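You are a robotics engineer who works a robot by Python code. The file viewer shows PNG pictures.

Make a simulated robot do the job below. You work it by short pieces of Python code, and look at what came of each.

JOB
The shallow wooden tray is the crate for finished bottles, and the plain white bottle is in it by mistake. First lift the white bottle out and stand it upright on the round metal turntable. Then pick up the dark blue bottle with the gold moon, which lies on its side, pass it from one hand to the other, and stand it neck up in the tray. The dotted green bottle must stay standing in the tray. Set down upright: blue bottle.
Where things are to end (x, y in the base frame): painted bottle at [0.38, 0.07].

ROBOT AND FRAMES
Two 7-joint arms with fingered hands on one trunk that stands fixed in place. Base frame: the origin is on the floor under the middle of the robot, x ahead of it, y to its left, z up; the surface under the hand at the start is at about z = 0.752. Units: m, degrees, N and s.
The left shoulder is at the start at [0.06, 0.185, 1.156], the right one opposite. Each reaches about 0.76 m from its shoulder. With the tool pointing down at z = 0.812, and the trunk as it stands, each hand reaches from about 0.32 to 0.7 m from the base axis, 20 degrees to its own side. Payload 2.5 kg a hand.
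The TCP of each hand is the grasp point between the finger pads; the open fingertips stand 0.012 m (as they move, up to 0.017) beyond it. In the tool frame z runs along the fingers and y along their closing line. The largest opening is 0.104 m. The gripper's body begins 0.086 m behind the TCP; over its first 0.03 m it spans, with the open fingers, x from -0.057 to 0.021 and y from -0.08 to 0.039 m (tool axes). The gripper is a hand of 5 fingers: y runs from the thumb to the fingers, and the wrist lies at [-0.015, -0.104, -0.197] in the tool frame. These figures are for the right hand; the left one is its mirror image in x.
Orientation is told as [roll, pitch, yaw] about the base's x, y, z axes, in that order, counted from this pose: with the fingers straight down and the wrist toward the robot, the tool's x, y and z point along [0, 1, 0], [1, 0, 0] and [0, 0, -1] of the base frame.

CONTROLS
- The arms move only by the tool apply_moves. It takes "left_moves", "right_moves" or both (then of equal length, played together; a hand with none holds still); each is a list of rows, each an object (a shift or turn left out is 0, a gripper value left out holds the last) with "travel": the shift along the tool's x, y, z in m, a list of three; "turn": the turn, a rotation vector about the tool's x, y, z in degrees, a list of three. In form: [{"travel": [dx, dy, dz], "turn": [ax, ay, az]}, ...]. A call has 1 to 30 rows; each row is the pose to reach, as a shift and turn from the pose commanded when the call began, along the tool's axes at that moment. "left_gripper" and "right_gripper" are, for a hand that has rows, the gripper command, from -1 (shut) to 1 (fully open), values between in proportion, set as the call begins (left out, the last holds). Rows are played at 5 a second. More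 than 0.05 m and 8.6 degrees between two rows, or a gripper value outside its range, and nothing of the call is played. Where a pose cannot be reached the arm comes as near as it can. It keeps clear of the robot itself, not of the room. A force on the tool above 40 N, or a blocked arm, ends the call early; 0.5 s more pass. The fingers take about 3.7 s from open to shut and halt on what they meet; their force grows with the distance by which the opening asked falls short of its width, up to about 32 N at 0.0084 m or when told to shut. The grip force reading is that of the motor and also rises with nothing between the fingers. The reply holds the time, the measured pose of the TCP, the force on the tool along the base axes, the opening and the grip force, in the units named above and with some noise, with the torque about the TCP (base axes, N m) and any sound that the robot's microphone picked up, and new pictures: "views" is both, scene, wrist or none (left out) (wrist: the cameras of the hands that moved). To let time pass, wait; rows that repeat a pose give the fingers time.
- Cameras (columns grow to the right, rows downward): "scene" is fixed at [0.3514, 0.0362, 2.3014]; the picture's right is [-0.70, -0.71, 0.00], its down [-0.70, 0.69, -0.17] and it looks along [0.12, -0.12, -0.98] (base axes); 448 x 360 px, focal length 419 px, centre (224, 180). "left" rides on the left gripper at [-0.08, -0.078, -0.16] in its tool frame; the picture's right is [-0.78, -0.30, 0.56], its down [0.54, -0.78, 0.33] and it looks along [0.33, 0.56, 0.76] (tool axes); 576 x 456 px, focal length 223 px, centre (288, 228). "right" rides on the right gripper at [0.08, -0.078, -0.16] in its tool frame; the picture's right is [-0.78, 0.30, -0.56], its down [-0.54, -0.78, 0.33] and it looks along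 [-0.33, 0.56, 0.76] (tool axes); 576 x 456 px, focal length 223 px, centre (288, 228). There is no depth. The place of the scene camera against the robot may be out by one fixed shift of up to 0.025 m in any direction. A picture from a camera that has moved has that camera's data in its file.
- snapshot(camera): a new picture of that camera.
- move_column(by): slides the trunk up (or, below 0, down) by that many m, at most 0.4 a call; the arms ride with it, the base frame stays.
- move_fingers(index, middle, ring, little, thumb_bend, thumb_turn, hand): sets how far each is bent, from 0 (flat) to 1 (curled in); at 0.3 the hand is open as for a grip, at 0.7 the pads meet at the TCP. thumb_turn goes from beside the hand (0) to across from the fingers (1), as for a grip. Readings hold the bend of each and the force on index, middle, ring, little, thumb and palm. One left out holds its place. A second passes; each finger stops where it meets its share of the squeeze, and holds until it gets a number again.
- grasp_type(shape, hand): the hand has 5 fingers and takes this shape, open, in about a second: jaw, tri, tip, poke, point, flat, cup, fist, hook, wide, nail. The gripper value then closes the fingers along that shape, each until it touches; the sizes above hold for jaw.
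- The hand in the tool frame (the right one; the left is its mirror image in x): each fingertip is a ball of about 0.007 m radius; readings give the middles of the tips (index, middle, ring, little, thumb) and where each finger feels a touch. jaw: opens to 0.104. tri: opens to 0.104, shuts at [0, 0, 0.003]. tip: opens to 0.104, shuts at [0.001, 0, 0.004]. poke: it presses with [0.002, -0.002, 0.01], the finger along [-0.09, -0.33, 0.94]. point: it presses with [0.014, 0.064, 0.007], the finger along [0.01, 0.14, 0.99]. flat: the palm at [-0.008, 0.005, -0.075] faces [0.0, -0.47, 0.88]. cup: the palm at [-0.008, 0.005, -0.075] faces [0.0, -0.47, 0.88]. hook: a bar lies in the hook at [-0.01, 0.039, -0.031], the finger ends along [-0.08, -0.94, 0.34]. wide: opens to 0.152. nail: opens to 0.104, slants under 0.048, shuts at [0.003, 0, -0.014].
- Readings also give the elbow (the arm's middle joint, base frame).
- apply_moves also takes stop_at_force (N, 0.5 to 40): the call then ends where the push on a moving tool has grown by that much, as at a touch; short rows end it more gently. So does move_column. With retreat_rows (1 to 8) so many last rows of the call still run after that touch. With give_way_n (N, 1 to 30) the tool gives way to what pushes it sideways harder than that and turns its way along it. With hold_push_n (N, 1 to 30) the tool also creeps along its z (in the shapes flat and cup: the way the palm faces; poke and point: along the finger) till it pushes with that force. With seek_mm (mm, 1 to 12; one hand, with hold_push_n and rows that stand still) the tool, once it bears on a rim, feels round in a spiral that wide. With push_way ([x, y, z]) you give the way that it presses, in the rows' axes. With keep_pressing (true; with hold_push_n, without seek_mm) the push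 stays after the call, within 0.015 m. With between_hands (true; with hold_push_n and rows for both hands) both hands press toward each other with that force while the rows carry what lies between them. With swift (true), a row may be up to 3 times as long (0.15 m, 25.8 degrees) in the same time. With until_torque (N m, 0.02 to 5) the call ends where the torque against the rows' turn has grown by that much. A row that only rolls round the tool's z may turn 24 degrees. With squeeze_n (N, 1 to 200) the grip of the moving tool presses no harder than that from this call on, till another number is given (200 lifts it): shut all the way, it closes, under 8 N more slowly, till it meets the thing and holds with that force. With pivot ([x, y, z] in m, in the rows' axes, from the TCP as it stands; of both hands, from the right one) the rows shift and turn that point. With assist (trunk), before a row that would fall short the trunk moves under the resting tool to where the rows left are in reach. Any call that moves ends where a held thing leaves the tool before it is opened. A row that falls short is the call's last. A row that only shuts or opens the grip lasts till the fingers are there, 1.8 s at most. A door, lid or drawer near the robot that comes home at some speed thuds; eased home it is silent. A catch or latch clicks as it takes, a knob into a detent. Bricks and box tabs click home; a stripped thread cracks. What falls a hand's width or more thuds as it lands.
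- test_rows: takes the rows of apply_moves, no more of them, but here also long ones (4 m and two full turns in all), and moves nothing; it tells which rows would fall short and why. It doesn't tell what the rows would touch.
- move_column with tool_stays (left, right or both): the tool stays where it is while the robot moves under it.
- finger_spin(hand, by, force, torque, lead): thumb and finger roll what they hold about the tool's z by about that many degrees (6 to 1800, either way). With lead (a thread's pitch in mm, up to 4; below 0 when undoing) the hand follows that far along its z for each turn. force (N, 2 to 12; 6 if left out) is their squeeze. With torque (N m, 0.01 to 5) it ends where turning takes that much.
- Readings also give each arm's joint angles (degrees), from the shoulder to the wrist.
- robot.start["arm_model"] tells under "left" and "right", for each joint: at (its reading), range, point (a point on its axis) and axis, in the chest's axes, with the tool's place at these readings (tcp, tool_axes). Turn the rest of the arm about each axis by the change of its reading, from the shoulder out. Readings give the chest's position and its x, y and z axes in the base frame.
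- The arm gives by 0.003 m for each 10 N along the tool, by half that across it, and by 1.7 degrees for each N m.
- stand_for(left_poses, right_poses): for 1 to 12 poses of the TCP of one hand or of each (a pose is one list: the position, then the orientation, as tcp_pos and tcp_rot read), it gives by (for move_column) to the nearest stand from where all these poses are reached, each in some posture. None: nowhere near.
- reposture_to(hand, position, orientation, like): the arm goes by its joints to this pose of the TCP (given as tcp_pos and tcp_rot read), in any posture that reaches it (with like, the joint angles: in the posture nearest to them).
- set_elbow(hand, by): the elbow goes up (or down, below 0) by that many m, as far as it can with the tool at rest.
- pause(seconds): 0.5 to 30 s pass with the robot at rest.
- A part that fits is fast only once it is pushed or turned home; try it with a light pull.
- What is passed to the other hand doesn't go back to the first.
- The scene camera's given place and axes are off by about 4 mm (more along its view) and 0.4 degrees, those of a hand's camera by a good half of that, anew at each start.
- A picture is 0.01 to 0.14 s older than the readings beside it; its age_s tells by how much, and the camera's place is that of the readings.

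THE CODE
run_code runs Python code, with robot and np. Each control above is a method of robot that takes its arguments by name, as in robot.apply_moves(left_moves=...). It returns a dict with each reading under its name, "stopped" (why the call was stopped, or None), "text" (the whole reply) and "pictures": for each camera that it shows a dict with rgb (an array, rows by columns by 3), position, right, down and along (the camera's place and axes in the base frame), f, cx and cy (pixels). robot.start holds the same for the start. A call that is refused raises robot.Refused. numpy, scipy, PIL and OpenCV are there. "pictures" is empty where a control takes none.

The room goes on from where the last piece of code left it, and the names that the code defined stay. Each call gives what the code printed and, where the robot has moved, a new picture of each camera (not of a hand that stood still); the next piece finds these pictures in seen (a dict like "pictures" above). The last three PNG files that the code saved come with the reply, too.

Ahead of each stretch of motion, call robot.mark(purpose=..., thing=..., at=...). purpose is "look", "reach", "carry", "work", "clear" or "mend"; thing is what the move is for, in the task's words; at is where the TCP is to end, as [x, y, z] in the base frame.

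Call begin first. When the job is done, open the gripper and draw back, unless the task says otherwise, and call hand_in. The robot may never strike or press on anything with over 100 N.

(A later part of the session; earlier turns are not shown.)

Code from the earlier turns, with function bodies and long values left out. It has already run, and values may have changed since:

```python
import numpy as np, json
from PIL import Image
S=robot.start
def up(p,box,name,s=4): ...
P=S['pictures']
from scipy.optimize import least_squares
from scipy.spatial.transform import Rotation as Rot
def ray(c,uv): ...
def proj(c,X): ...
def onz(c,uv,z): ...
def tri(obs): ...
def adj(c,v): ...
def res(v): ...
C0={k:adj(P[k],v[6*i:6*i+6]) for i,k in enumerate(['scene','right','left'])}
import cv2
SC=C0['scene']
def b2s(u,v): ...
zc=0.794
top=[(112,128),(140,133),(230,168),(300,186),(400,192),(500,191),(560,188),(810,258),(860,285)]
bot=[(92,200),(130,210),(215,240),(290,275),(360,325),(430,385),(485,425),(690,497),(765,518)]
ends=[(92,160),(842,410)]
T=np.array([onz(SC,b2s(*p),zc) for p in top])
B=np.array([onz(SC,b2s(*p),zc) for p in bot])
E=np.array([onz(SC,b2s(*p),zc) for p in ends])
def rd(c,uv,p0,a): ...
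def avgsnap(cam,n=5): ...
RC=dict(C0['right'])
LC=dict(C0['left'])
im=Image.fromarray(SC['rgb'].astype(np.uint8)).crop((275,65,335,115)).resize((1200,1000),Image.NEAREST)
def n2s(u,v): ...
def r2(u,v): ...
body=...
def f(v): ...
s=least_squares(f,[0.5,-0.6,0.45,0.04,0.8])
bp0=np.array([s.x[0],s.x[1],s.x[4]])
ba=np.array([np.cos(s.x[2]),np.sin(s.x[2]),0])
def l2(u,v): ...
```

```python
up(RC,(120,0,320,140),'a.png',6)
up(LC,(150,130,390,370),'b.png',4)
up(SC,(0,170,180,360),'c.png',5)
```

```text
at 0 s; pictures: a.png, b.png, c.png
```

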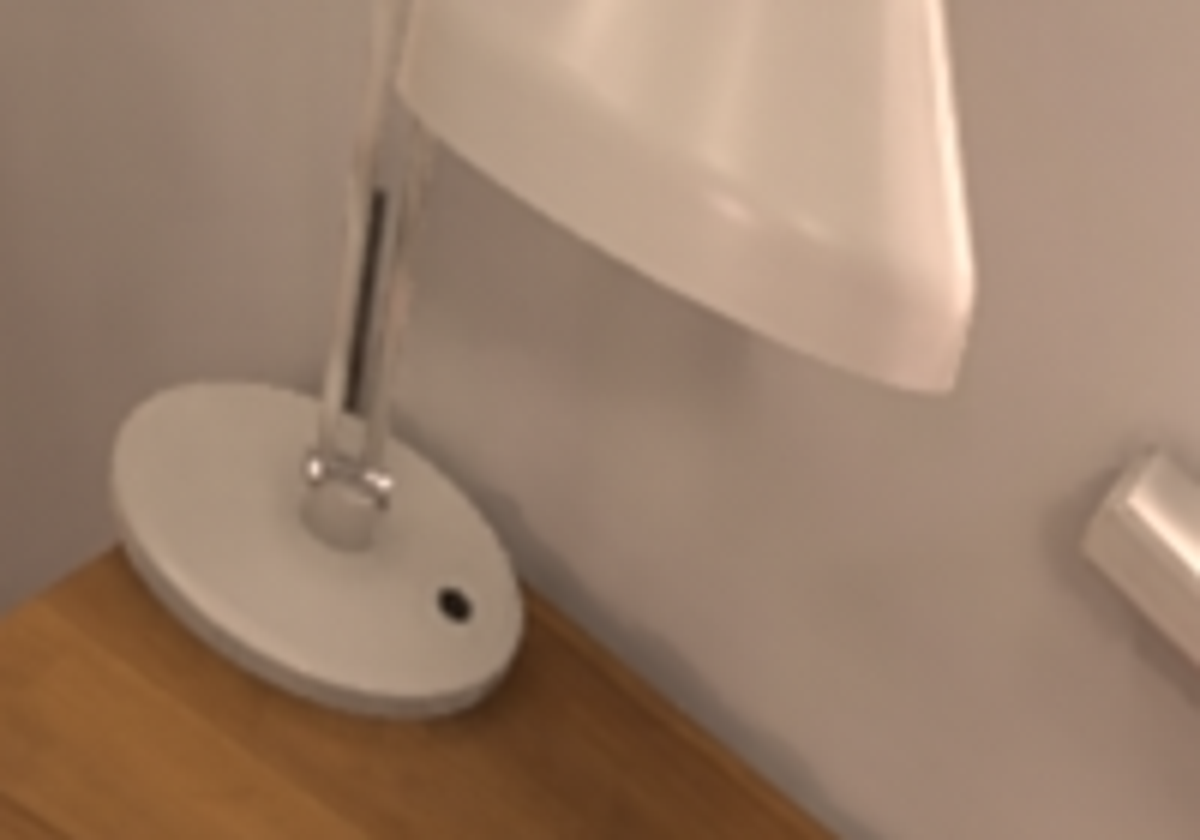

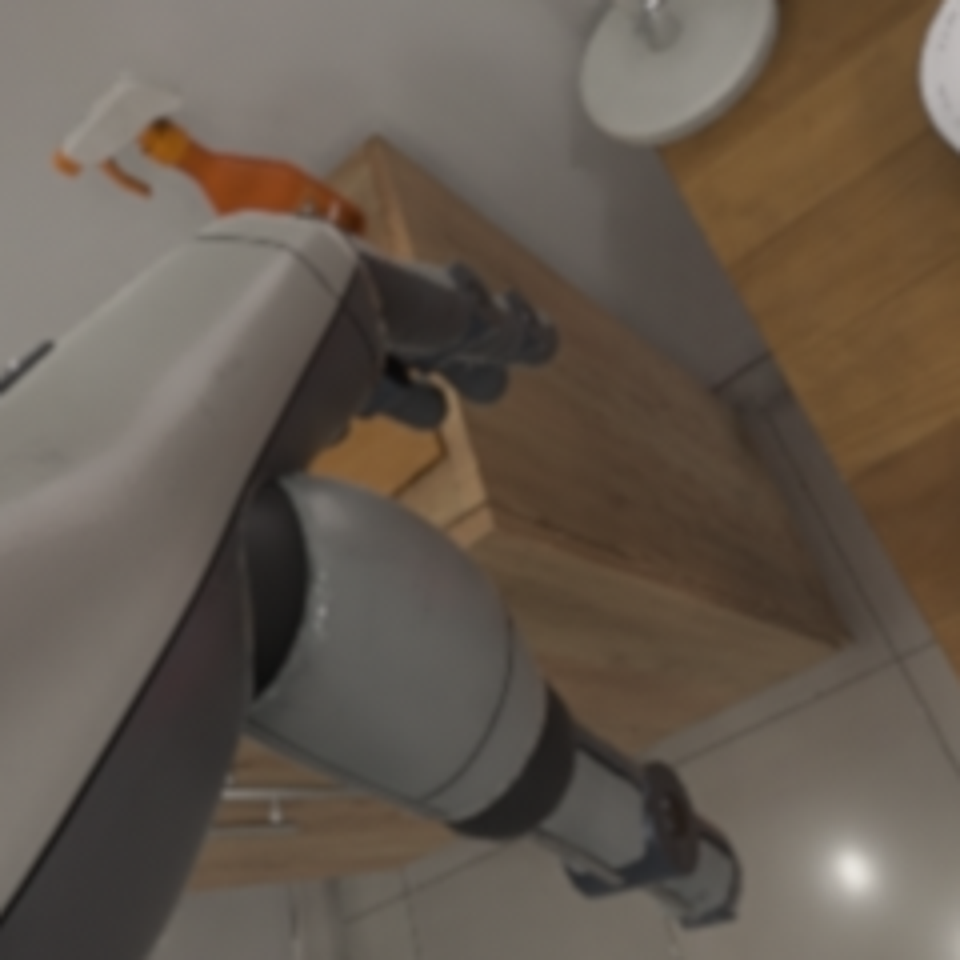

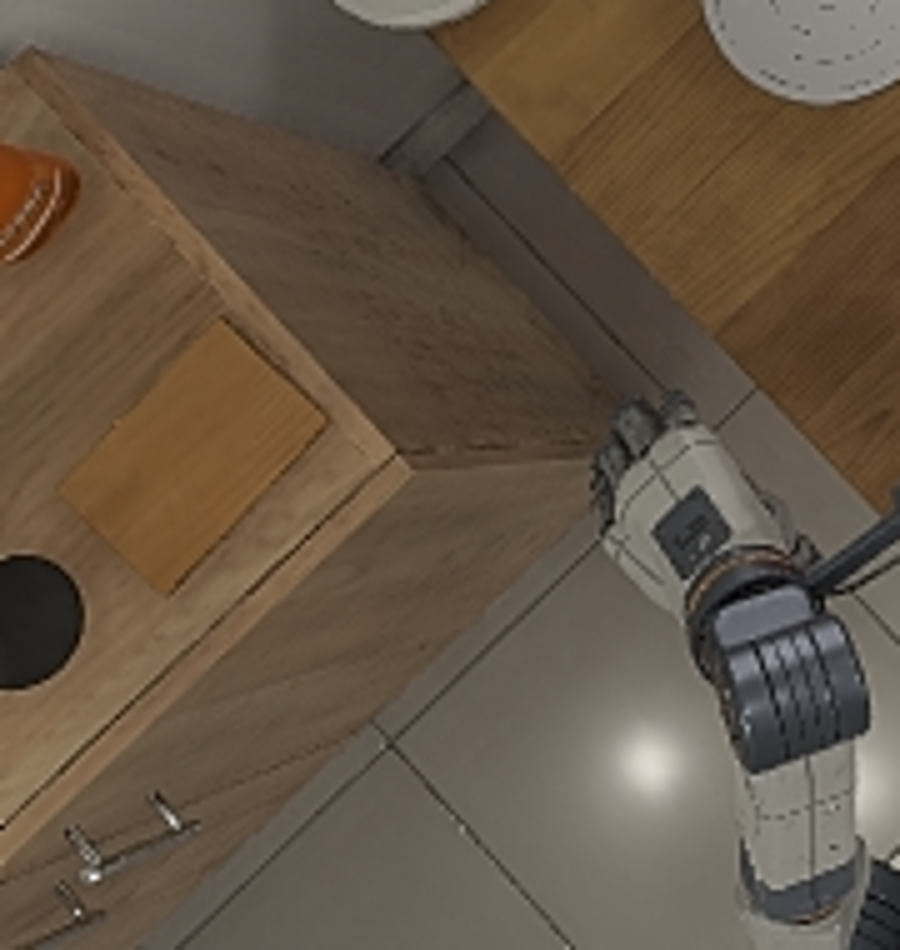

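```python
print('cab',tri([(SC,(412/5,170+470/5)),(LC,(150+494/4,130+527/4))]),tri([(SC,(32/5,170+45/5)),(LC,(150+376/4,130+133/4))]))
rim=[(RC,(120+u/6,v/6)) for u,v in[(400,90),(480,172),(600,250),(750,330),(900,388),(950,388)]]+[(LC,(288+u/4,v/4)) for u,v in[(100,207),(180,135),(280,5)]]+[(SC,(20+u/6,90+v/6)) for u,v in[(600,406),(700,338),(726,255),(690,170),(520,375)]]
def f(v):
    c=v[:3];n=np.array([v[3],v[4],1]);n/=np.linalg.norm(n);e1=np.cross(n,[0,1,0]);e1/=np.linalg.norm(e1);e2=np.cross(n,e1)
    t=np.linspace(0,2*np.pi,2000)[:,None];X=c+v[5]*(np.cos(t)*e1+np.sin(t)*e2); f.X=X
    return [np.min(np.linalg.norm(proj(cm,X)-uv,axis=1)) for cm,uv in rim]
s=least_squares(f,[.83,.02,1.08,.2,0,.065]);print(s.x,s.fun); lampX=f.X
d=np.linalg.norm(lampX[:,:2]-[.726,-.025],axis=1);print(d.min(),lampX[d.argmin()])
# turntable rim
print([np.linalg.norm(onz(SC,(20+u/6,90+v/6),.826)[:2]-[.7262,-.0246]) for u,v in[(720,458),(1021,458),(870,310),(870,605)]])

AM=S['arm_model']
def fk(h,q,chest_z=1.1556,full=False):
    m=AM[h];R=np.eye(3);t=np.zeros(3);pts_=[];ax=[]
    for i in range(7):
        p=np.array(m['point'][i]);a=np.array(m['axis'][i]);a=a/np.linalg.norm(a)
        pts_.append(R@p+t);ax.append(R@a)
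        Ri=Rot.from_rotvec(a*np.radians(q[i]-m['at'][i])).as_matrix()
        t=t+R@(p-Ri@p);R=R@Ri
    off=np.array([0,0,chest_z])
    pos=R@np.array(m['tcp'])+t+off; Rt=R@np.array(m['tool_axes']).T
    if full: return pos,Rt,np.array(pts_)+off,np.array(ax)
    return pos,Rt
R0=np.array([[0,1,0],[1,0,0],[0,0,-1.]]).T
def rpy2R(r): return Rot.from_euler('xyz',r,degrees=True).as_matrix()@R0
def R2rpy(R): return Rot.from_matrix(R@R0.T).as_euler('xyz',degrees=True)
def ikstep(h,q,pos,R,cz=1.1556,it=60):
    q=np.array(q,float);lim=np.array(AM[h]['range'])
    for k in range(it):
        p,Rt,pt,ax=fk(h,q,cz,True)
        e=np.r_[pos-p,0.3*Rot.from_matrix(R@Rt.T).as_rotvec()]
        if np.linalg.norm(e)<1e-5:break
        J=np.vstack([np.cross(ax,p-pt).T,0.3*ax.T]);W=np.ones(7)
        for _ in range(3):
            Jw=J*W;dq=W*(Jw.T@np.linalg.solve(Jw@Jw.T+1e-4*np.eye(6),e))
            bad=((q<=lim[:,0]+1e-6)&(dq<0))|((q>=lim[:,1]-1e-6)&(dq>0))
            if not bad.any():break
            W[bad]=0
        dq=np.degrees(dq);dq*=min(1,8/np.abs(dq).max())
        q=np.clip(q+dq,lim[:,0],lim[:,1])
    return q,np.linalg.norm(e)
def side(h,az,pitch=0):
    # thumb-up side grasp; tool z at azimuth az, pitched down by pitch
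    a=np.radians(az);z=np.array([np.cos(a),np.sin(a),0]);x=np.array([0,0,1.]) if h=='right' else np.array([0,0,-1.])
    R=np.c_[x,np.cross(z,x),z]
    return Rot.from_rotvec(np.cross([0,0,1],z)*np.radians(pitch)).as_matrix()@R
def pose(p,R): return [float(x) for x in p]+[float(x) for x in R2rpy(R)]
print(fk('left',S['left_joint angles'],full=True))
for az in(-40,-55,-70,-85):
    print(az,robot.stand_for(left_poses=[pose([.381,.067,.89],side('left',az))])['text'],'|',robot.stand_for(left_poses=[pose([.726,-.03,.96],side('left',az))])['text'])
```

```text
cab [0.6767 0.4194 0.8158] [1.093  0.4156 0.8207]
[0.8221 0.019  1.0859 0.2655 0.2142 0.068 ] [0.455  1.2785 0.6609 0.1354 0.0428 0.2986 0.4463 0.8324 1.5075 0.2217 0.1709 0.1575 0.4163 0.173 ]
0.04116887201721003 [ 0.7631 -0.0073  1.1071]
[np.float64(0.09146572731523755), np.float64(0.08902410692276543), np.float64(0.09030803448840805), np.float64(0.09051136518101695)]
(array([0.4824, 0.2226, 1.1128]), array([[-0.0015,  1.    , -0.0025],
       [ 1.    ,  0.0015, -0.0007],
       [-0.0007, -0.0025, -1.    ]]), array([[0.06  , 0.1262, 1.1556],
       [0.06  , 0.185 , 1.1556],
       [0.1187, 0.2371, 1.1357],
       [0.2669, 0.3518, 1.1041],
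       [0.314 , 0.3226, 1.1693],
       [0.3785, 0.2376, 1.3103],
       [0.4115, 0.2376, 1.2662]]), array([[ 0.    , -1.    ,  0.    ],
       [ 0.3223,  0.    ,  0.9467],
       [-0.7252, -0.6427,  0.2469],
       [ 0.4056, -0.6885, -0.6012],
       [-0.3644,  0.4813, -0.7972],
       [-0.424 , -0.848 , -0.3182],
       [-0.5998, -0.0003,  0.8001]]))
-40 by: 0.0 | by: -0.2
-55 by: 0.0 | by: -0.2
-70 by: 0.0 | by: -0.2
-85 by: 0.0 | by: None
at 0 s; pictures: scene
```

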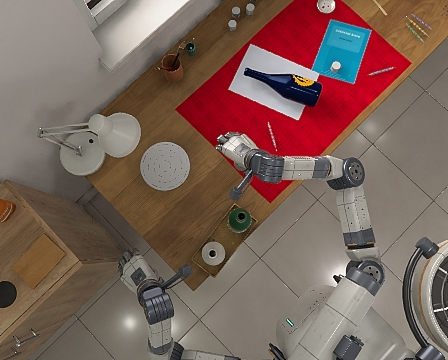

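```python
pr=np.array(S['right_tcp_pos']);Rr=rpy2R(S['right_tcp_rot'])
def toolplane(c,uv,p,R,x=0):
    o,d=ray(c,uv);o=R.T@(o-p);d=R.T@d;return o+d*(x-o[0])/d[0]
for n,uv in dict(tip=(256,347),j1=(272,335),j2=(300,315),mid=(335,290),base=(368,275),idxtip=(298,215),idxj=(330,208),kn=(355,207)).items(): print(n,toolplane(P['right'],uv,pr,Rr,0.003))
for t in S['right_fingertips']: print(proj(P['right'],pr+Rr@np.array(t)))
bp0=np.array([0.5256,-0.6185,0.801])
def bluegrasp(s,al,be,deep=0.010):
    x=ba;z=np.array([0,0,-1.]);y=np.cross(z,x);R=np.c_[x,y,z]
    R=R@Rot.from_rotvec([-np.radians(al),0,0]).as_matrix()
    zr=R[:,2].copy()
    R=R@Rot.from_rotvec([0,np.radians(be),0]).as_matrix()
    return bp0+ba*s+zr*deep,R
for s_ in(0.08,0.095):
  for al in(0,10,15,20,25):
    for be in(0,10,20,30):
        p,R=bluegrasp(s_,al,be);w=p+R@[-.015,-.104,-.197]
        print(s_,al,be,w,round(np.linalg.norm(w[:2]-[.06,-.185]),3),robot.stand_for(right_poses=[pose(p,R)])['text'])
m=AM['right'];print(np.linalg.norm(np.subtract(m['point'][3],m['point'][1])),np.linalg.norm(np.subtract(m['point'][3],m['point'][5])))
```

```text
tip [ 0.003  -0.0627 -0.0038]
j1 [ 0.003  -0.0543 -0.0201]
j2 [ 0.003  -0.042  -0.0453]
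mid [ 0.003  -0.0293 -0.0713]
base [ 0.003  -0.0242 -0.0922]
idxtip [0.003  0.0639 0.0053]
idxj [ 0.003   0.045  -0.0472]
kn [ 0.003   0.0305 -0.0753]
[295.5555 216.6945]
[307.4211 224.8361]
[322.0248 233.4421]
[345.092  236.6998]
[258.1379 342.8484]
0.08 0 0 [ 0.5392 -0.4966  0.988 ] 0.572 by: None
0.08 0 10 [ 0.5086 -0.5113  0.9824] 0.555 by: None
0.08 0 20 [ 0.4793 -0.5254  0.971 ] 0.54 by: None
0.08 0 30 [ 0.4522 -0.5384  0.9541] 0.528 by: None
0.08 10 0 [ 0.5258 -0.4688  0.9671] 0.545 by: None
0.08 10 10 [ 0.4956 -0.4843  0.9616] 0.529 by: None
0.08 10 20 [ 0.4672 -0.5002  0.9503] 0.515 by: None
0.08 10 30 [ 0.4414 -0.5158  0.9337] 0.505 by: -0.2
0.08 15 0 [ 0.5198 -0.4562  0.9547] 0.534 by: None
0.08 15 10 [ 0.4898 -0.4722  0.9493] 0.517 by: None
0.08 15 20 [ 0.4618 -0.4889  0.9383] 0.504 by: -0.2
0.08 15 30 [ 0.4366 -0.5058  0.922 ] 0.495 by: -0.2
0.08 20 0 [ 0.5143 -0.4446  0.9412] 0.523 by: None
0.08 20 10 [ 0.4844 -0.461   0.9359] 0.506 by: None
0.08 20 20 [ 0.4568 -0.4786  0.9252] 0.494 by: -0.2
0.08 20 30 [ 0.4323 -0.4968  0.9093] 0.486 by: -0.2
0.08 25 0 [ 0.5092 -0.4341  0.9265] 0.514 by: None
0.08 25 10 [ 0.4796 -0.451   0.9215] 0.497 by: -0.2
0.08 25 20 [ 0.4524 -0.4694  0.9111] 0.485 by: -0.2
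0.08 25 30 [ 0.4284 -0.4888  0.8958] 0.478 by: -0.2
0.095 0 0 [ 0.5527 -0.4901  0.988 ] 0.58 by: None
0.095 0 10 [ 0.5221 -0.5048  0.9824] 0.562 by: None
0.095 0 20 [ 0.4928 -0.5189  0.971 ] 0.547 by: None
0.095 0 30 [ 0.4657 -0.5319  0.9541] 0.534 by: None
0.095 10 0 [ 0.5394 -0.4623  0.9671] 0.554 by: None
0.095 10 10 [ 0.5092 -0.4779  0.9616] 0.536 by: None
0.095 10 20 [ 0.4807 -0.4937  0.9503] 0.522 by: None
0.095 10 30 [ 0.4549 -0.5093  0.9337] 0.511 by: None
0.095 15 0 [ 0.5333 -0.4497  0.9547] 0.542 by: None
0.095 15 10 [ 0.5033 -0.4657  0.9493] 0.525 by: None
0.095 15 20 [ 0.4753 -0.4824  0.9383] 0.511 by: None
0.095 15 30 [ 0.4501 -0.4993  0.922 ] 0.501 by: -0.2
0.095 20 0 [ 0.5278 -0.4381  0.9412] 0.532 by: None
0.095 20 10 [ 0.498  -0.4545  0.9359] 0.514 by: None
0.095 20 20 [ 0.4704 -0.4721  0.9252] 0.501 by: -0.2
0.095 20 30 [ 0.4458 -0.4903  0.9093] 0.492 by: -0.2
0.095 25 0 [ 0.5228 -0.4277  0.9265] 0.523 by: None
0.095 25 10 [ 0.4931 -0.4445  0.9215] 0.505 by: None
0.095 25 20 [ 0.4659 -0.4629  0.9111] 0.492 by: -0.2
0.095 25 30 [ 0.442  -0.4823  0.8958] 0.484 by: -0.2
0.2707373265731935 0.26070385497725196
at 0 s; pictures: scene
```

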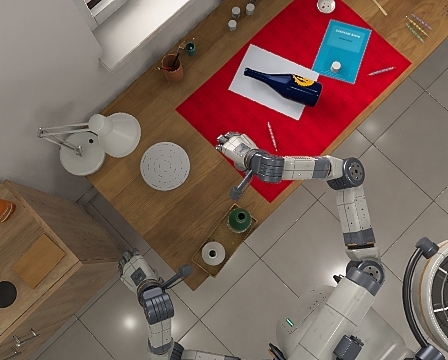

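```python
from scipy.interpolate import CubicSpline, PchipInterpolator
from scipy.spatial.transform import Slerp, RotationSpline
cmd={h:(np.array(S[h+'_tcp_pos'],float),rpy2R(S[h+'_tcp_rot'])) for h in('left','right')}
last=S
def ease(n):
    t=np.arange(1,n+1)/n; return 0.7*(3*t**2-2*t**3)+0.3*t
def path(h,wps,n,start=None):
    W=[start or cmd[h]]+list(wps)
    Pp=np.array([w[0] for w in W],float);Rs=Rot.from_matrix([w[1] for w in W])
    d=[max(np.linalg.norm(Pp[i+1]-Pp[i])/0.05,np.degrees((Rs[i].inv()*Rs[i+1]).magnitude())/8.6,1e-3) for i in range(len(W)-1)]
    u=np.r_[0,np.cumsum(d)];u/=u[-1];t=np.clip(ease(n),0,1)
    pp=PchipInterpolator(u,Pp)(t);rr=Slerp(u,Rs)(t).as_matrix()
    return list(zip(pp,rr))
def rows(h,pl,start=None):
    p0,Ra=start or cmd[h]
    return [dict(travel=[float(x) for x in Ra.T@(p-p0)],turn=[float(x) for x in np.degrees(Rot.from_matrix(Ra.T@R).as_rotvec())]) for p,R in pl]
def steps(h,pl,start=None):
    L=[start or cmd[h]]+pl
    return round(max(np.linalg.norm(L[i+1][0]-L[i][0]) for i in range(len(pl))),4),round(max(np.degrees(Rot.from_matrix(L[i][1].T@L[i+1][1]).magnitude()) for i in range(len(pl))),2)
def spheres(h,p,R,w=0.06):
    L=[[0,-w,0.002,.009],[0,-w*.9,-.02,.01],[0,-w*.7,-.045,.013],[0,-.03,-.075,.02]]
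    for x,dz in((.006,0),(-.011,0),(-.028,-.003),(-.045,-.02)): L+=[[x,w,.003+dz,.009],[x*1.1,w*.95,-.025+dz/2,.011],[x*1.1,w*.75,-.05,.012],[x*1.1,.03,-.08,.015]]
    L+=[[-.017,-.01,-.105,.04],[-.017,-.04,-.125,.042],[-.015,-.07,-.155,.042],[-.015,-.104,-.197,.05],[.08,-.078,-.16,.025],[.045,-.075,-.158,.012]]
    L=np.array(L)
    if h=='left':L[:,0]*=-1
    return np.c_[L[:,:3]@R.T+p,L[:,3]]
def armsph(pt):
    return np.array([list(pt[1]+(pt[3]-pt[1])*t)+[.055] for t in np.linspace(.3,1,5)]+[list(pt[3]+(pt[5]-pt[3])*t)+[.042] for t in np.linspace(0,1,7)])
def bottle(p,a=(0,0,1),blue=False):
    s=np.linspace(0.03,0.285,18)
    r=np.interp(s,[0,.12,.215,.3],[.047,.047,.015,.015]) if blue else np.interp(s,[0,.19,.24,.3],[.039,.039,.016,.016])
    return np.c_[np.array(p)+np.outer(s,a),r]
def gap(A,B): return (np.linalg.norm(A[:,None,:3]-B[None,:,:3],axis=2)-A[:,None,3]-B[None,:,3]).min()
OB={'green':bottle([.3995,-.0705,.76]),'white':bottle([.381,.067,.76]),'lamp':np.c_[lampX[::60],np.full(len(lampX[::60]),.004)],'blue':bottle(bp0,ba,True)}
def sim(h,pl,q=None,cz=None,w=0.06,every=2,extra=None):
    q=np.array(last[h+'_joint angles'] if q is None else q);cz=cz or last['chest position'][2]
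    for i,(p,R) in enumerate(pl):
        q,e=ikstep(h,q,p,R,cz);pt=fk(h,q,cz,True)[2];A=np.vstack([spheres(h,p,R,w),armsph(pt)])
        if i%every==0 or i==len(pl)-1:
            on=A[(A[:,0]+A[:,3]>.32)&(A[:,1]-A[:,3]<.215)]
            print(i,np.round(p,3),np.round(q).astype(int),'e%.3f'%e,'elb',np.round(pt[3],2),{k:round(float(gap(A,B)),3) for k,B in OB.items() if gap(A,B)<.1},'tab %.3f'%((on[:,2]-on[:,3]).min()-.752 if len(on) else 1))
    return q
Rw=side('left',-65,10);pw=np.array([.381,.067,.905])
hz=lambda R:np.r_[R[:2,2],0]/np.linalg.norm(R[:2,2])
preW=pw-hz(Rw)*0.085+[0,0,.01]
plL=path('left',[([.41,.215,1.0],Slerp([0,1],Rot.from_matrix([cmd['left'][1],Rw]))(.62).as_matrix()),(preW,Rw)],20)
print(steps('left',plL));q=sim('left',plL)
Rt=side('left',-48,10);pt_=np.array([.712,-.028,.905+.066])
pl2=path('left',[(pw,Rw)],3,start=plL[-1])+path('left',[(pw+[0,0,.05],Rw),([.55,.04,1.0],side('left',-55,10)),(pt_,Rt)],7,start=(pw,Rw))
sim('left',pl2,q)
print(robot.test_rows(left_moves=rows('left',plL+pl2))['text'])
pb,Rb=bluegrasp(.097,22,18,.004)
plR=path('right',[(pb+[0,0,.2]+[-.02,.025,.09],Rb)],20);print(steps('right',plR));q=sim('right',plR,w=.083)
pl3=path('right',[(pb+[0,0,.2],Rb)],4,start=plR[-1]);sim('right',pl3,q)
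print(robot.test_rows(right_moves=rows('right',plR+pl3))['text'])
```

```text
(np.float64(0.0194), np.float64(5.6))
0 [0.481 0.222 1.11 ] [  70   41  -25  105   53 -114   33] e0.000 elb [0.26 0.35 1.1 ] {} tab 0.347
2 [0.475 0.222 1.099] [  63   43  -19  109   56 -111   37] e0.000 elb [0.25 0.36 1.08] {} tab 0.335
4 [0.465 0.222 1.083] [  53   46  -11  114   59 -106   41] e0.000 elb [0.23 0.37 1.06] {} tab 0.317
6 [0.452 0.221 1.062] [ 38  47   0 121  62 -98  45] e0.000 elb [0.19 0.38 1.02] {} tab 0.295
8 [0.436 0.219 1.037] [ 19  43  14 126  63 -90  46] e0.000 elb [0.14 0.37 0.98] {} tab 0.270
10 [0.417 0.216 1.011] [  4  34  26 131  64 -83  43] e0.000 elb [0.09 0.34 0.94] {'white': 0.098} tab 0.243
12 [0.398 0.209 0.984] [ -8  22  33 132  67 -75  37] e0.000 elb [0.04 0.3  0.91] {'white': 0.085} tab 0.218
14 [0.379 0.189 0.958] [-17  10  34 133  71 -68  30] e0.000 elb [-0.    0.24  0.9 ] {'white': 0.068} tab 0.174
16 [0.362 0.166 0.936] [-25   0  32 133  75 -62  20] e0.000 elb [-0.04  0.19  0.9 ] {'white': 0.057} tab 0.138
18 [0.349 0.149 0.92 ] [-29  -7  30 130  81 -59  12] e0.000 elb [-0.06  0.16  0.91] {'white': 0.054} tab 0.116
19 [0.345 0.144 0.915] [-30  -9  29 129  82 -58   9] e0.000 elb [-0.06  0.15  0.92] {'white': 0.053} tab 0.109
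0 [0.355 0.122 0.912] [-29 -12  25 129  77 -56   9] e0.000 elb [-0.05  0.14  0.91] {'white': 0.035} tab 0.107
2 [0.381 0.067 0.905] [-27 -18  14 127  66 -52   8] e0.000 elb [-0.04  0.1   0.92] {'green': 0.084, 'white': 0.009} tab 0.099
4 [0.397 0.065 0.972] [-21 -22  12 139  48 -58  26] e0.000 elb [-0.01  0.09  0.91] {'green': 0.075, 'white': 0.0} tab 0.166
6 [0.563 0.037 1.   ] [ 12 -23   7 110  19 -47  44] e0.000 elb [0.13 0.08 0.92] {'green': 0.097, 'white': 0.005} tab 0.191
8 [ 0.683 -0.012  0.982] [ 34 -23   8  70   4 -23  57] e0.000 elb [0.22 0.08 0.96] {'green': 0.069, 'white': -0.054} tab 0.176
9 [ 0.712 -0.028  0.971] [ 43 -23  10  53  -4 -14  64] e0.000 elb [0.24 0.08 0.99] {'green': 0.057, 'white': -0.057} tab 0.165
every row is in reach
left fingertips at the last pose, as now bent (base frame): [[0.757, 0.008, 0.976], [0.757, 0.01, 0.959], [0.753, 0.016, 0.943], [0.736, 0.03, 0.932], [0.669, -0.069, 0.971]]
(np.float64(0.0269), np.float64(4.48))
0 [ 0.531 -0.168  1.123] [  92   39  -58   91 -117   98 -137] e0.000 elb [ 0.28 -0.34  1.17] {} tab 0.359
2 [ 0.535 -0.194  1.121] [  91   43  -58   93 -119   97 -135] e0.000 elb [ 0.27 -0.36  1.17] {} tab 0.354
4 [ 0.541 -0.232  1.117] [  89   48  -57   95 -122   95 -133] e0.000 elb [ 0.25 -0.37  1.16] {} tab 0.346
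6 [ 0.549 -0.279  1.113] [  87   53  -57   95 -126   91 -131] e0.000 elb [ 0.23 -0.39  1.16] {} tab 0.337
8 [ 0.557 -0.33   1.108] [  85   58  -57   94 -130   87 -128] e0.000 elb [ 0.22 -0.41  1.15] {} tab 0.328
10 [ 0.566 -0.383  1.103] [  82   62  -57   90 -135   82 -124] e0.000 elb [ 0.2  -0.41  1.15] {} tab 0.319
12 [ 0.574 -0.434  1.098] [  81   64  -57   85 -139   77 -120] e0.000 elb [ 0.2  -0.42  1.14] {} tab 0.310
14 [ 0.582 -0.48   1.094] [  79   64  -57   79 -144   73 -117] e0.000 elb [ 0.19 -0.42  1.14] {} tab 0.303
16 [ 0.588 -0.518  1.09 ] [  79   63  -57   72 -147   69 -114] e0.000 elb [ 0.2  -0.42  1.14] {} tab 0.298
18 [ 0.592 -0.545  1.088] [  79   61  -57   66 -150   66 -112] e0.000 elb [ 0.2  -0.41  1.14] {} tab 0.294
19 [ 0.594 -0.553  1.087] [  79   61  -57   64 -151   66 -112] e0.000 elb [ 0.21 -0.41  1.14] {} tab 0.293
0 [ 0.597 -0.557  1.071] [  78   60  -57   62 -151   63 -111] e0.000 elb [ 0.21 -0.41  1.13] {} tab 0.285
2 [ 0.61  -0.573  1.014] [  73   57  -59   53 -153   53 -108] e0.000 elb [ 0.22 -0.4   1.12] {} tab 0.229
3 [ 0.614 -0.578  0.997] [  72   55  -59   49 -154   50 -107] e0.000 elb [ 0.22 -0.4   1.11] {} tab 0.212
every row is in reach
right fingertips at the last pose, as now bent (base frame): [[0.642, -0.623, 1.017], [0.629, -0.633, 1.011], [0.614, -0.641, 1.01], [0.593, -0.644, 1.022], [0.59, -0.528, 0.972]]
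at 0 s; pictures: scene
```

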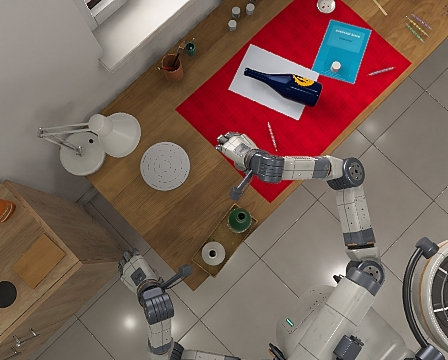

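```python
def show(r,hs=('left','right')):
    print('t',r['time'],'stopped',r['stopped'],'chest',r['chest position'])
    for h in hs:
        print(h,{k[len(h)+1:]:r[k] for k in r if k.startswith(h+'_') and k not in(h+'_shape',)})
    for k in r:
        if k not in S and not k.startswith(('left_','right_')): print(k,r[k])
def go(L=None,Rr=None,**kw):
    global last
    a={}
    if L:a['left_moves']=rows('left',L)
    if Rr:a['right_moves']=rows('right',Rr)
    r=robot.apply_moves(**a,**kw);last=r
    for h,pl in(('left',L),('right',Rr)):
        if pl:
            m=(np.array(r[h+'_tcp_pos'],float),rpy2R(r[h+'_tcp_rot']))
            print(h,'err',m[0]-pl[-1][0],np.degrees(Rot.from_matrix(m[1]@pl[-1][1].T).as_rotvec()))
            cmd[h]=(np.array(pl[-1][0],float),pl[-1][1]) if r['stopped'] is None else m
    show(r,[h for h,pl in(('left',L),('right',Rr)) if pl]);return r
plL=path('left',[([.41,.215,1.0],Slerp([0,1],Rot.from_matrix([cmd['left'][1],Rw]))(.62).as_matrix()),(preW,Rw)],17)
plR=path('right',[(pb+[0,0,.2]+[-.02,.025,.09],Rb)],17)
print(steps('left',plL),steps('right',plR))
robot.mark(purpose='reach',thing='white bottle',at=[float(x) for x in pw])
r=go(plL,plR)
```

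```text
(np.float64(0.0228), np.float64(6.6)) (np.float64(0.0317), np.float64(5.28))
left err [-0.0001  0.0008  0.0021] [-0.2659  0.0965  0.1003]
right err [-0.0012  0.0004 -0.0005] [ 0.2706  0.1295 -0.1349]
t 3.9 stopped None chest [0.0001, 0.001, 1.1559]
left {'tcp_pos': [0.345, 0.1448, 0.9171], 'tcp_rot': [-80.2, 0.2, 25.1], 'force': [-0.1, 0.6, -0.7], 'ft_torque': [-0.03, 0.01, 0.01], 'gripper_width': 0.104, 'finger_force': 0.1, 'bend': [0.3, 0.3, 0.3, 0.3, 0.3, 0.97], 'finger forces': [0.0, 0.0, 0.0, 0.0, 0.1, 0.0], 'fingertips': [[-0.0059, 0.0573, 0.003], [0.0109, 0.0593, 0.0042], [0.0281, 0.0599, -0.0005], [0.0428, 0.0572, -0.0198], [-0.0005, -0.0589, 0.0021]], 'joint angles': [-38.9, 11.0, 17.7, 129.5, 90.7, -35.4, 11.6], 'elbow': [-0.0884, 0.2406, 0.9373]}
right {'tcp_pos': [0.5925, -0.5525, 1.0868], 'tcp_rot': [18.0, -21.7, -64.5], 'force': [0.2, -0.7, -0.9], 'ft_torque': [0.05, 0.01, -0.01], 'gripper_width': 0.1036, 'finger_force': 0.1, 'bend': [0.3, 0.3, 0.3, 0.3, 0.3, 0.97], 'finger forces': [0.0, 0.1, 0.1, 0.0, 0.0, 0.1], 'fingertips': [[0.0059, 0.0583, 0.0031], [-0.0105, 0.0595, 0.004], [-0.0281, 0.0583, 0.0], [-0.0429, 0.0565, -0.019], [-0.0002, -0.0593, 0.0015]], 'joint angles': [79.4, 61.0, -57.3, 64.1, -150.4, 65.8, -111.0], 'elbow': [0.2072, -0.412, 1.139]}
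left joints allow a turn about the tool's z of [190.0, 0.0]
right joints allow a turn about the tool's z of [40.0, -40.0]
at 4 s; pictures: scene, right, left
```

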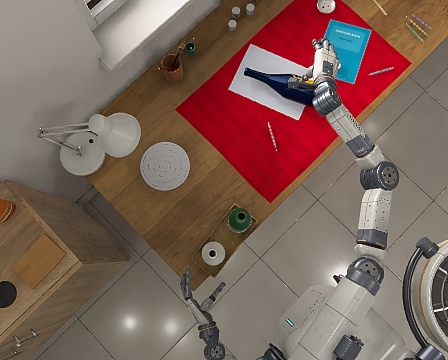

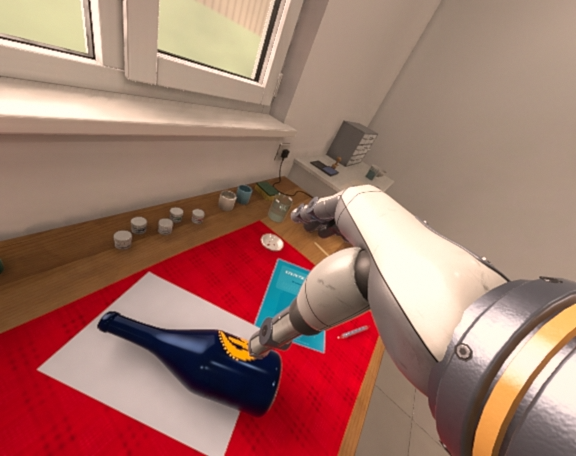

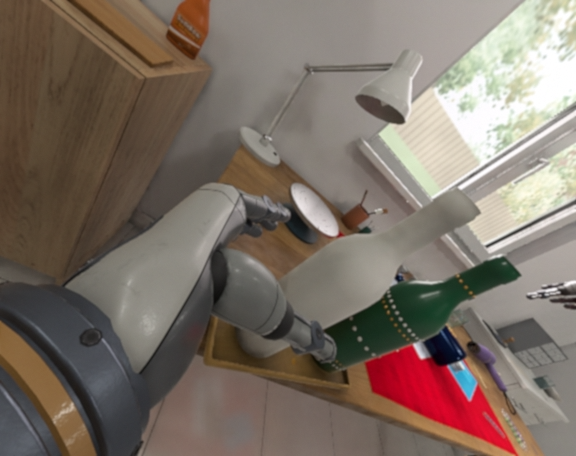

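```python
# carry the hand-camera corrections in the tool frame
def camfix(h,p):
    A=lambda c:np.c_[c['right'],c['down'],c['along']]
    A0,A1,An=A(P[h]),A(C0[h]),A(p); c=dict(p)
    M=An@A0.T@A1;c['right'],c['down'],c['along']=M.T
    c['position']=np.array(p['position'])+An@A0.T@(C0[h]['position']-np.array(P[h]['position']));return c
L1=camfix('left',avgsnap('left'));R1=camfix('right',avgsnap('right'))
def circ(c,n,r,k=48):
    n=np.array(n,float);e1=np.cross(n,[.3,.5,.81]);e1/=np.linalg.norm(e1);e2=np.cross(n,e1);t=np.linspace(0,2*np.pi,k)[:,None];return np.array(c)+r*(np.cos(t)*e1+np.sin(t)*e2)
def over(c,curves,box,name,s=4):
    im=np.asarray(Image.fromarray(np.asarray(c['rgb']).astype(np.uint8)).crop(box).resize(((box[2]-box[0])*s,(box[3]-box[1])*s),Image.BICUBIC)).copy()
    for X in curves:
        uv=(proj(c,np.array(X))-box[:2])*s;cv2.polylines(im,[np.round(uv).astype(np.int32)],False,(0,255,255),1,cv2.LINE_AA)
    Image.fromarray(im).save(name)
Z=[0,0,1]
tray=np.array([[.4235,.139,.777],[.321,.126,.777],[.354,-.1255,.777],[.4585,-.1115,.777],[.4235,.139,.777]])
cw=[circ([.381,.067,z],Z,r) for z,r in[(.76,.039),(.85,.039),(.905,.039),(.94,.039),(1.0,.014),(1.05,.015)]]
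cg=[circ([.3995,-.0705,z],Z,r) for z,r in[(.76,.039),(.9,.039),(1.0485,.015)]]
over(L1,cw+cg+[tray,lampX,circ([.7262,-.0246,.826],Z,.09)],(190,80,540,410),'a.png',3)
prof=[(0.004,.046),(.06,.047),(.12,.0465),(.215,.015),(.25,.0135),(.292,.014)]
cb=lambda p,a:[circ(np.array(p)+np.array(a)*s,a,r) for s,r in prof]
over(R1,cb(bp0,ba),(80,290,310,430),'b.png',5)
```

```text
at 4 s; pictures: a.png, b.png
```

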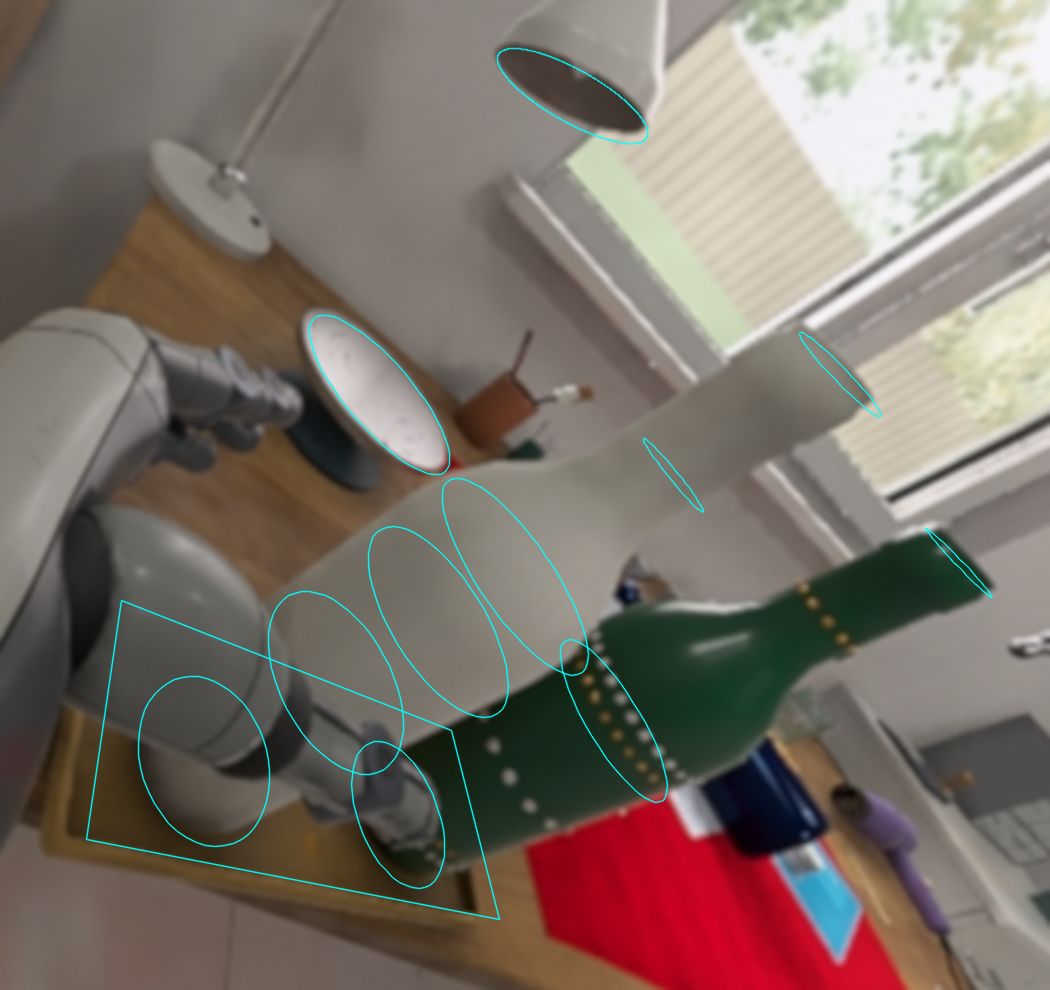

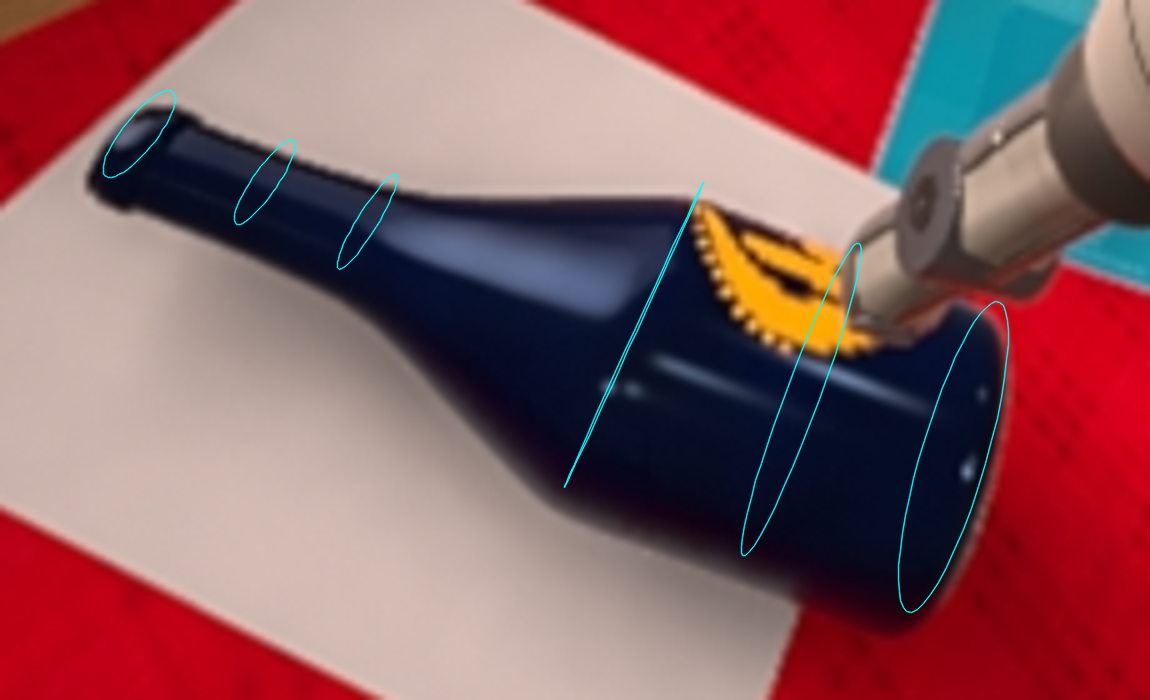

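```python
Lb=dict(L1);Lb['rgb']=np.clip(255*(L1['rgb']/255)**.7,0,255)
up(Lb,(190,290,390,410),'a.png',6)
up(R1,(20,200,400,456),'b.png',3)
up(SC,(215,10,385,130),'c.png',7)
```

```text
at 4 s; pictures: a.png, b.png, c.png
```

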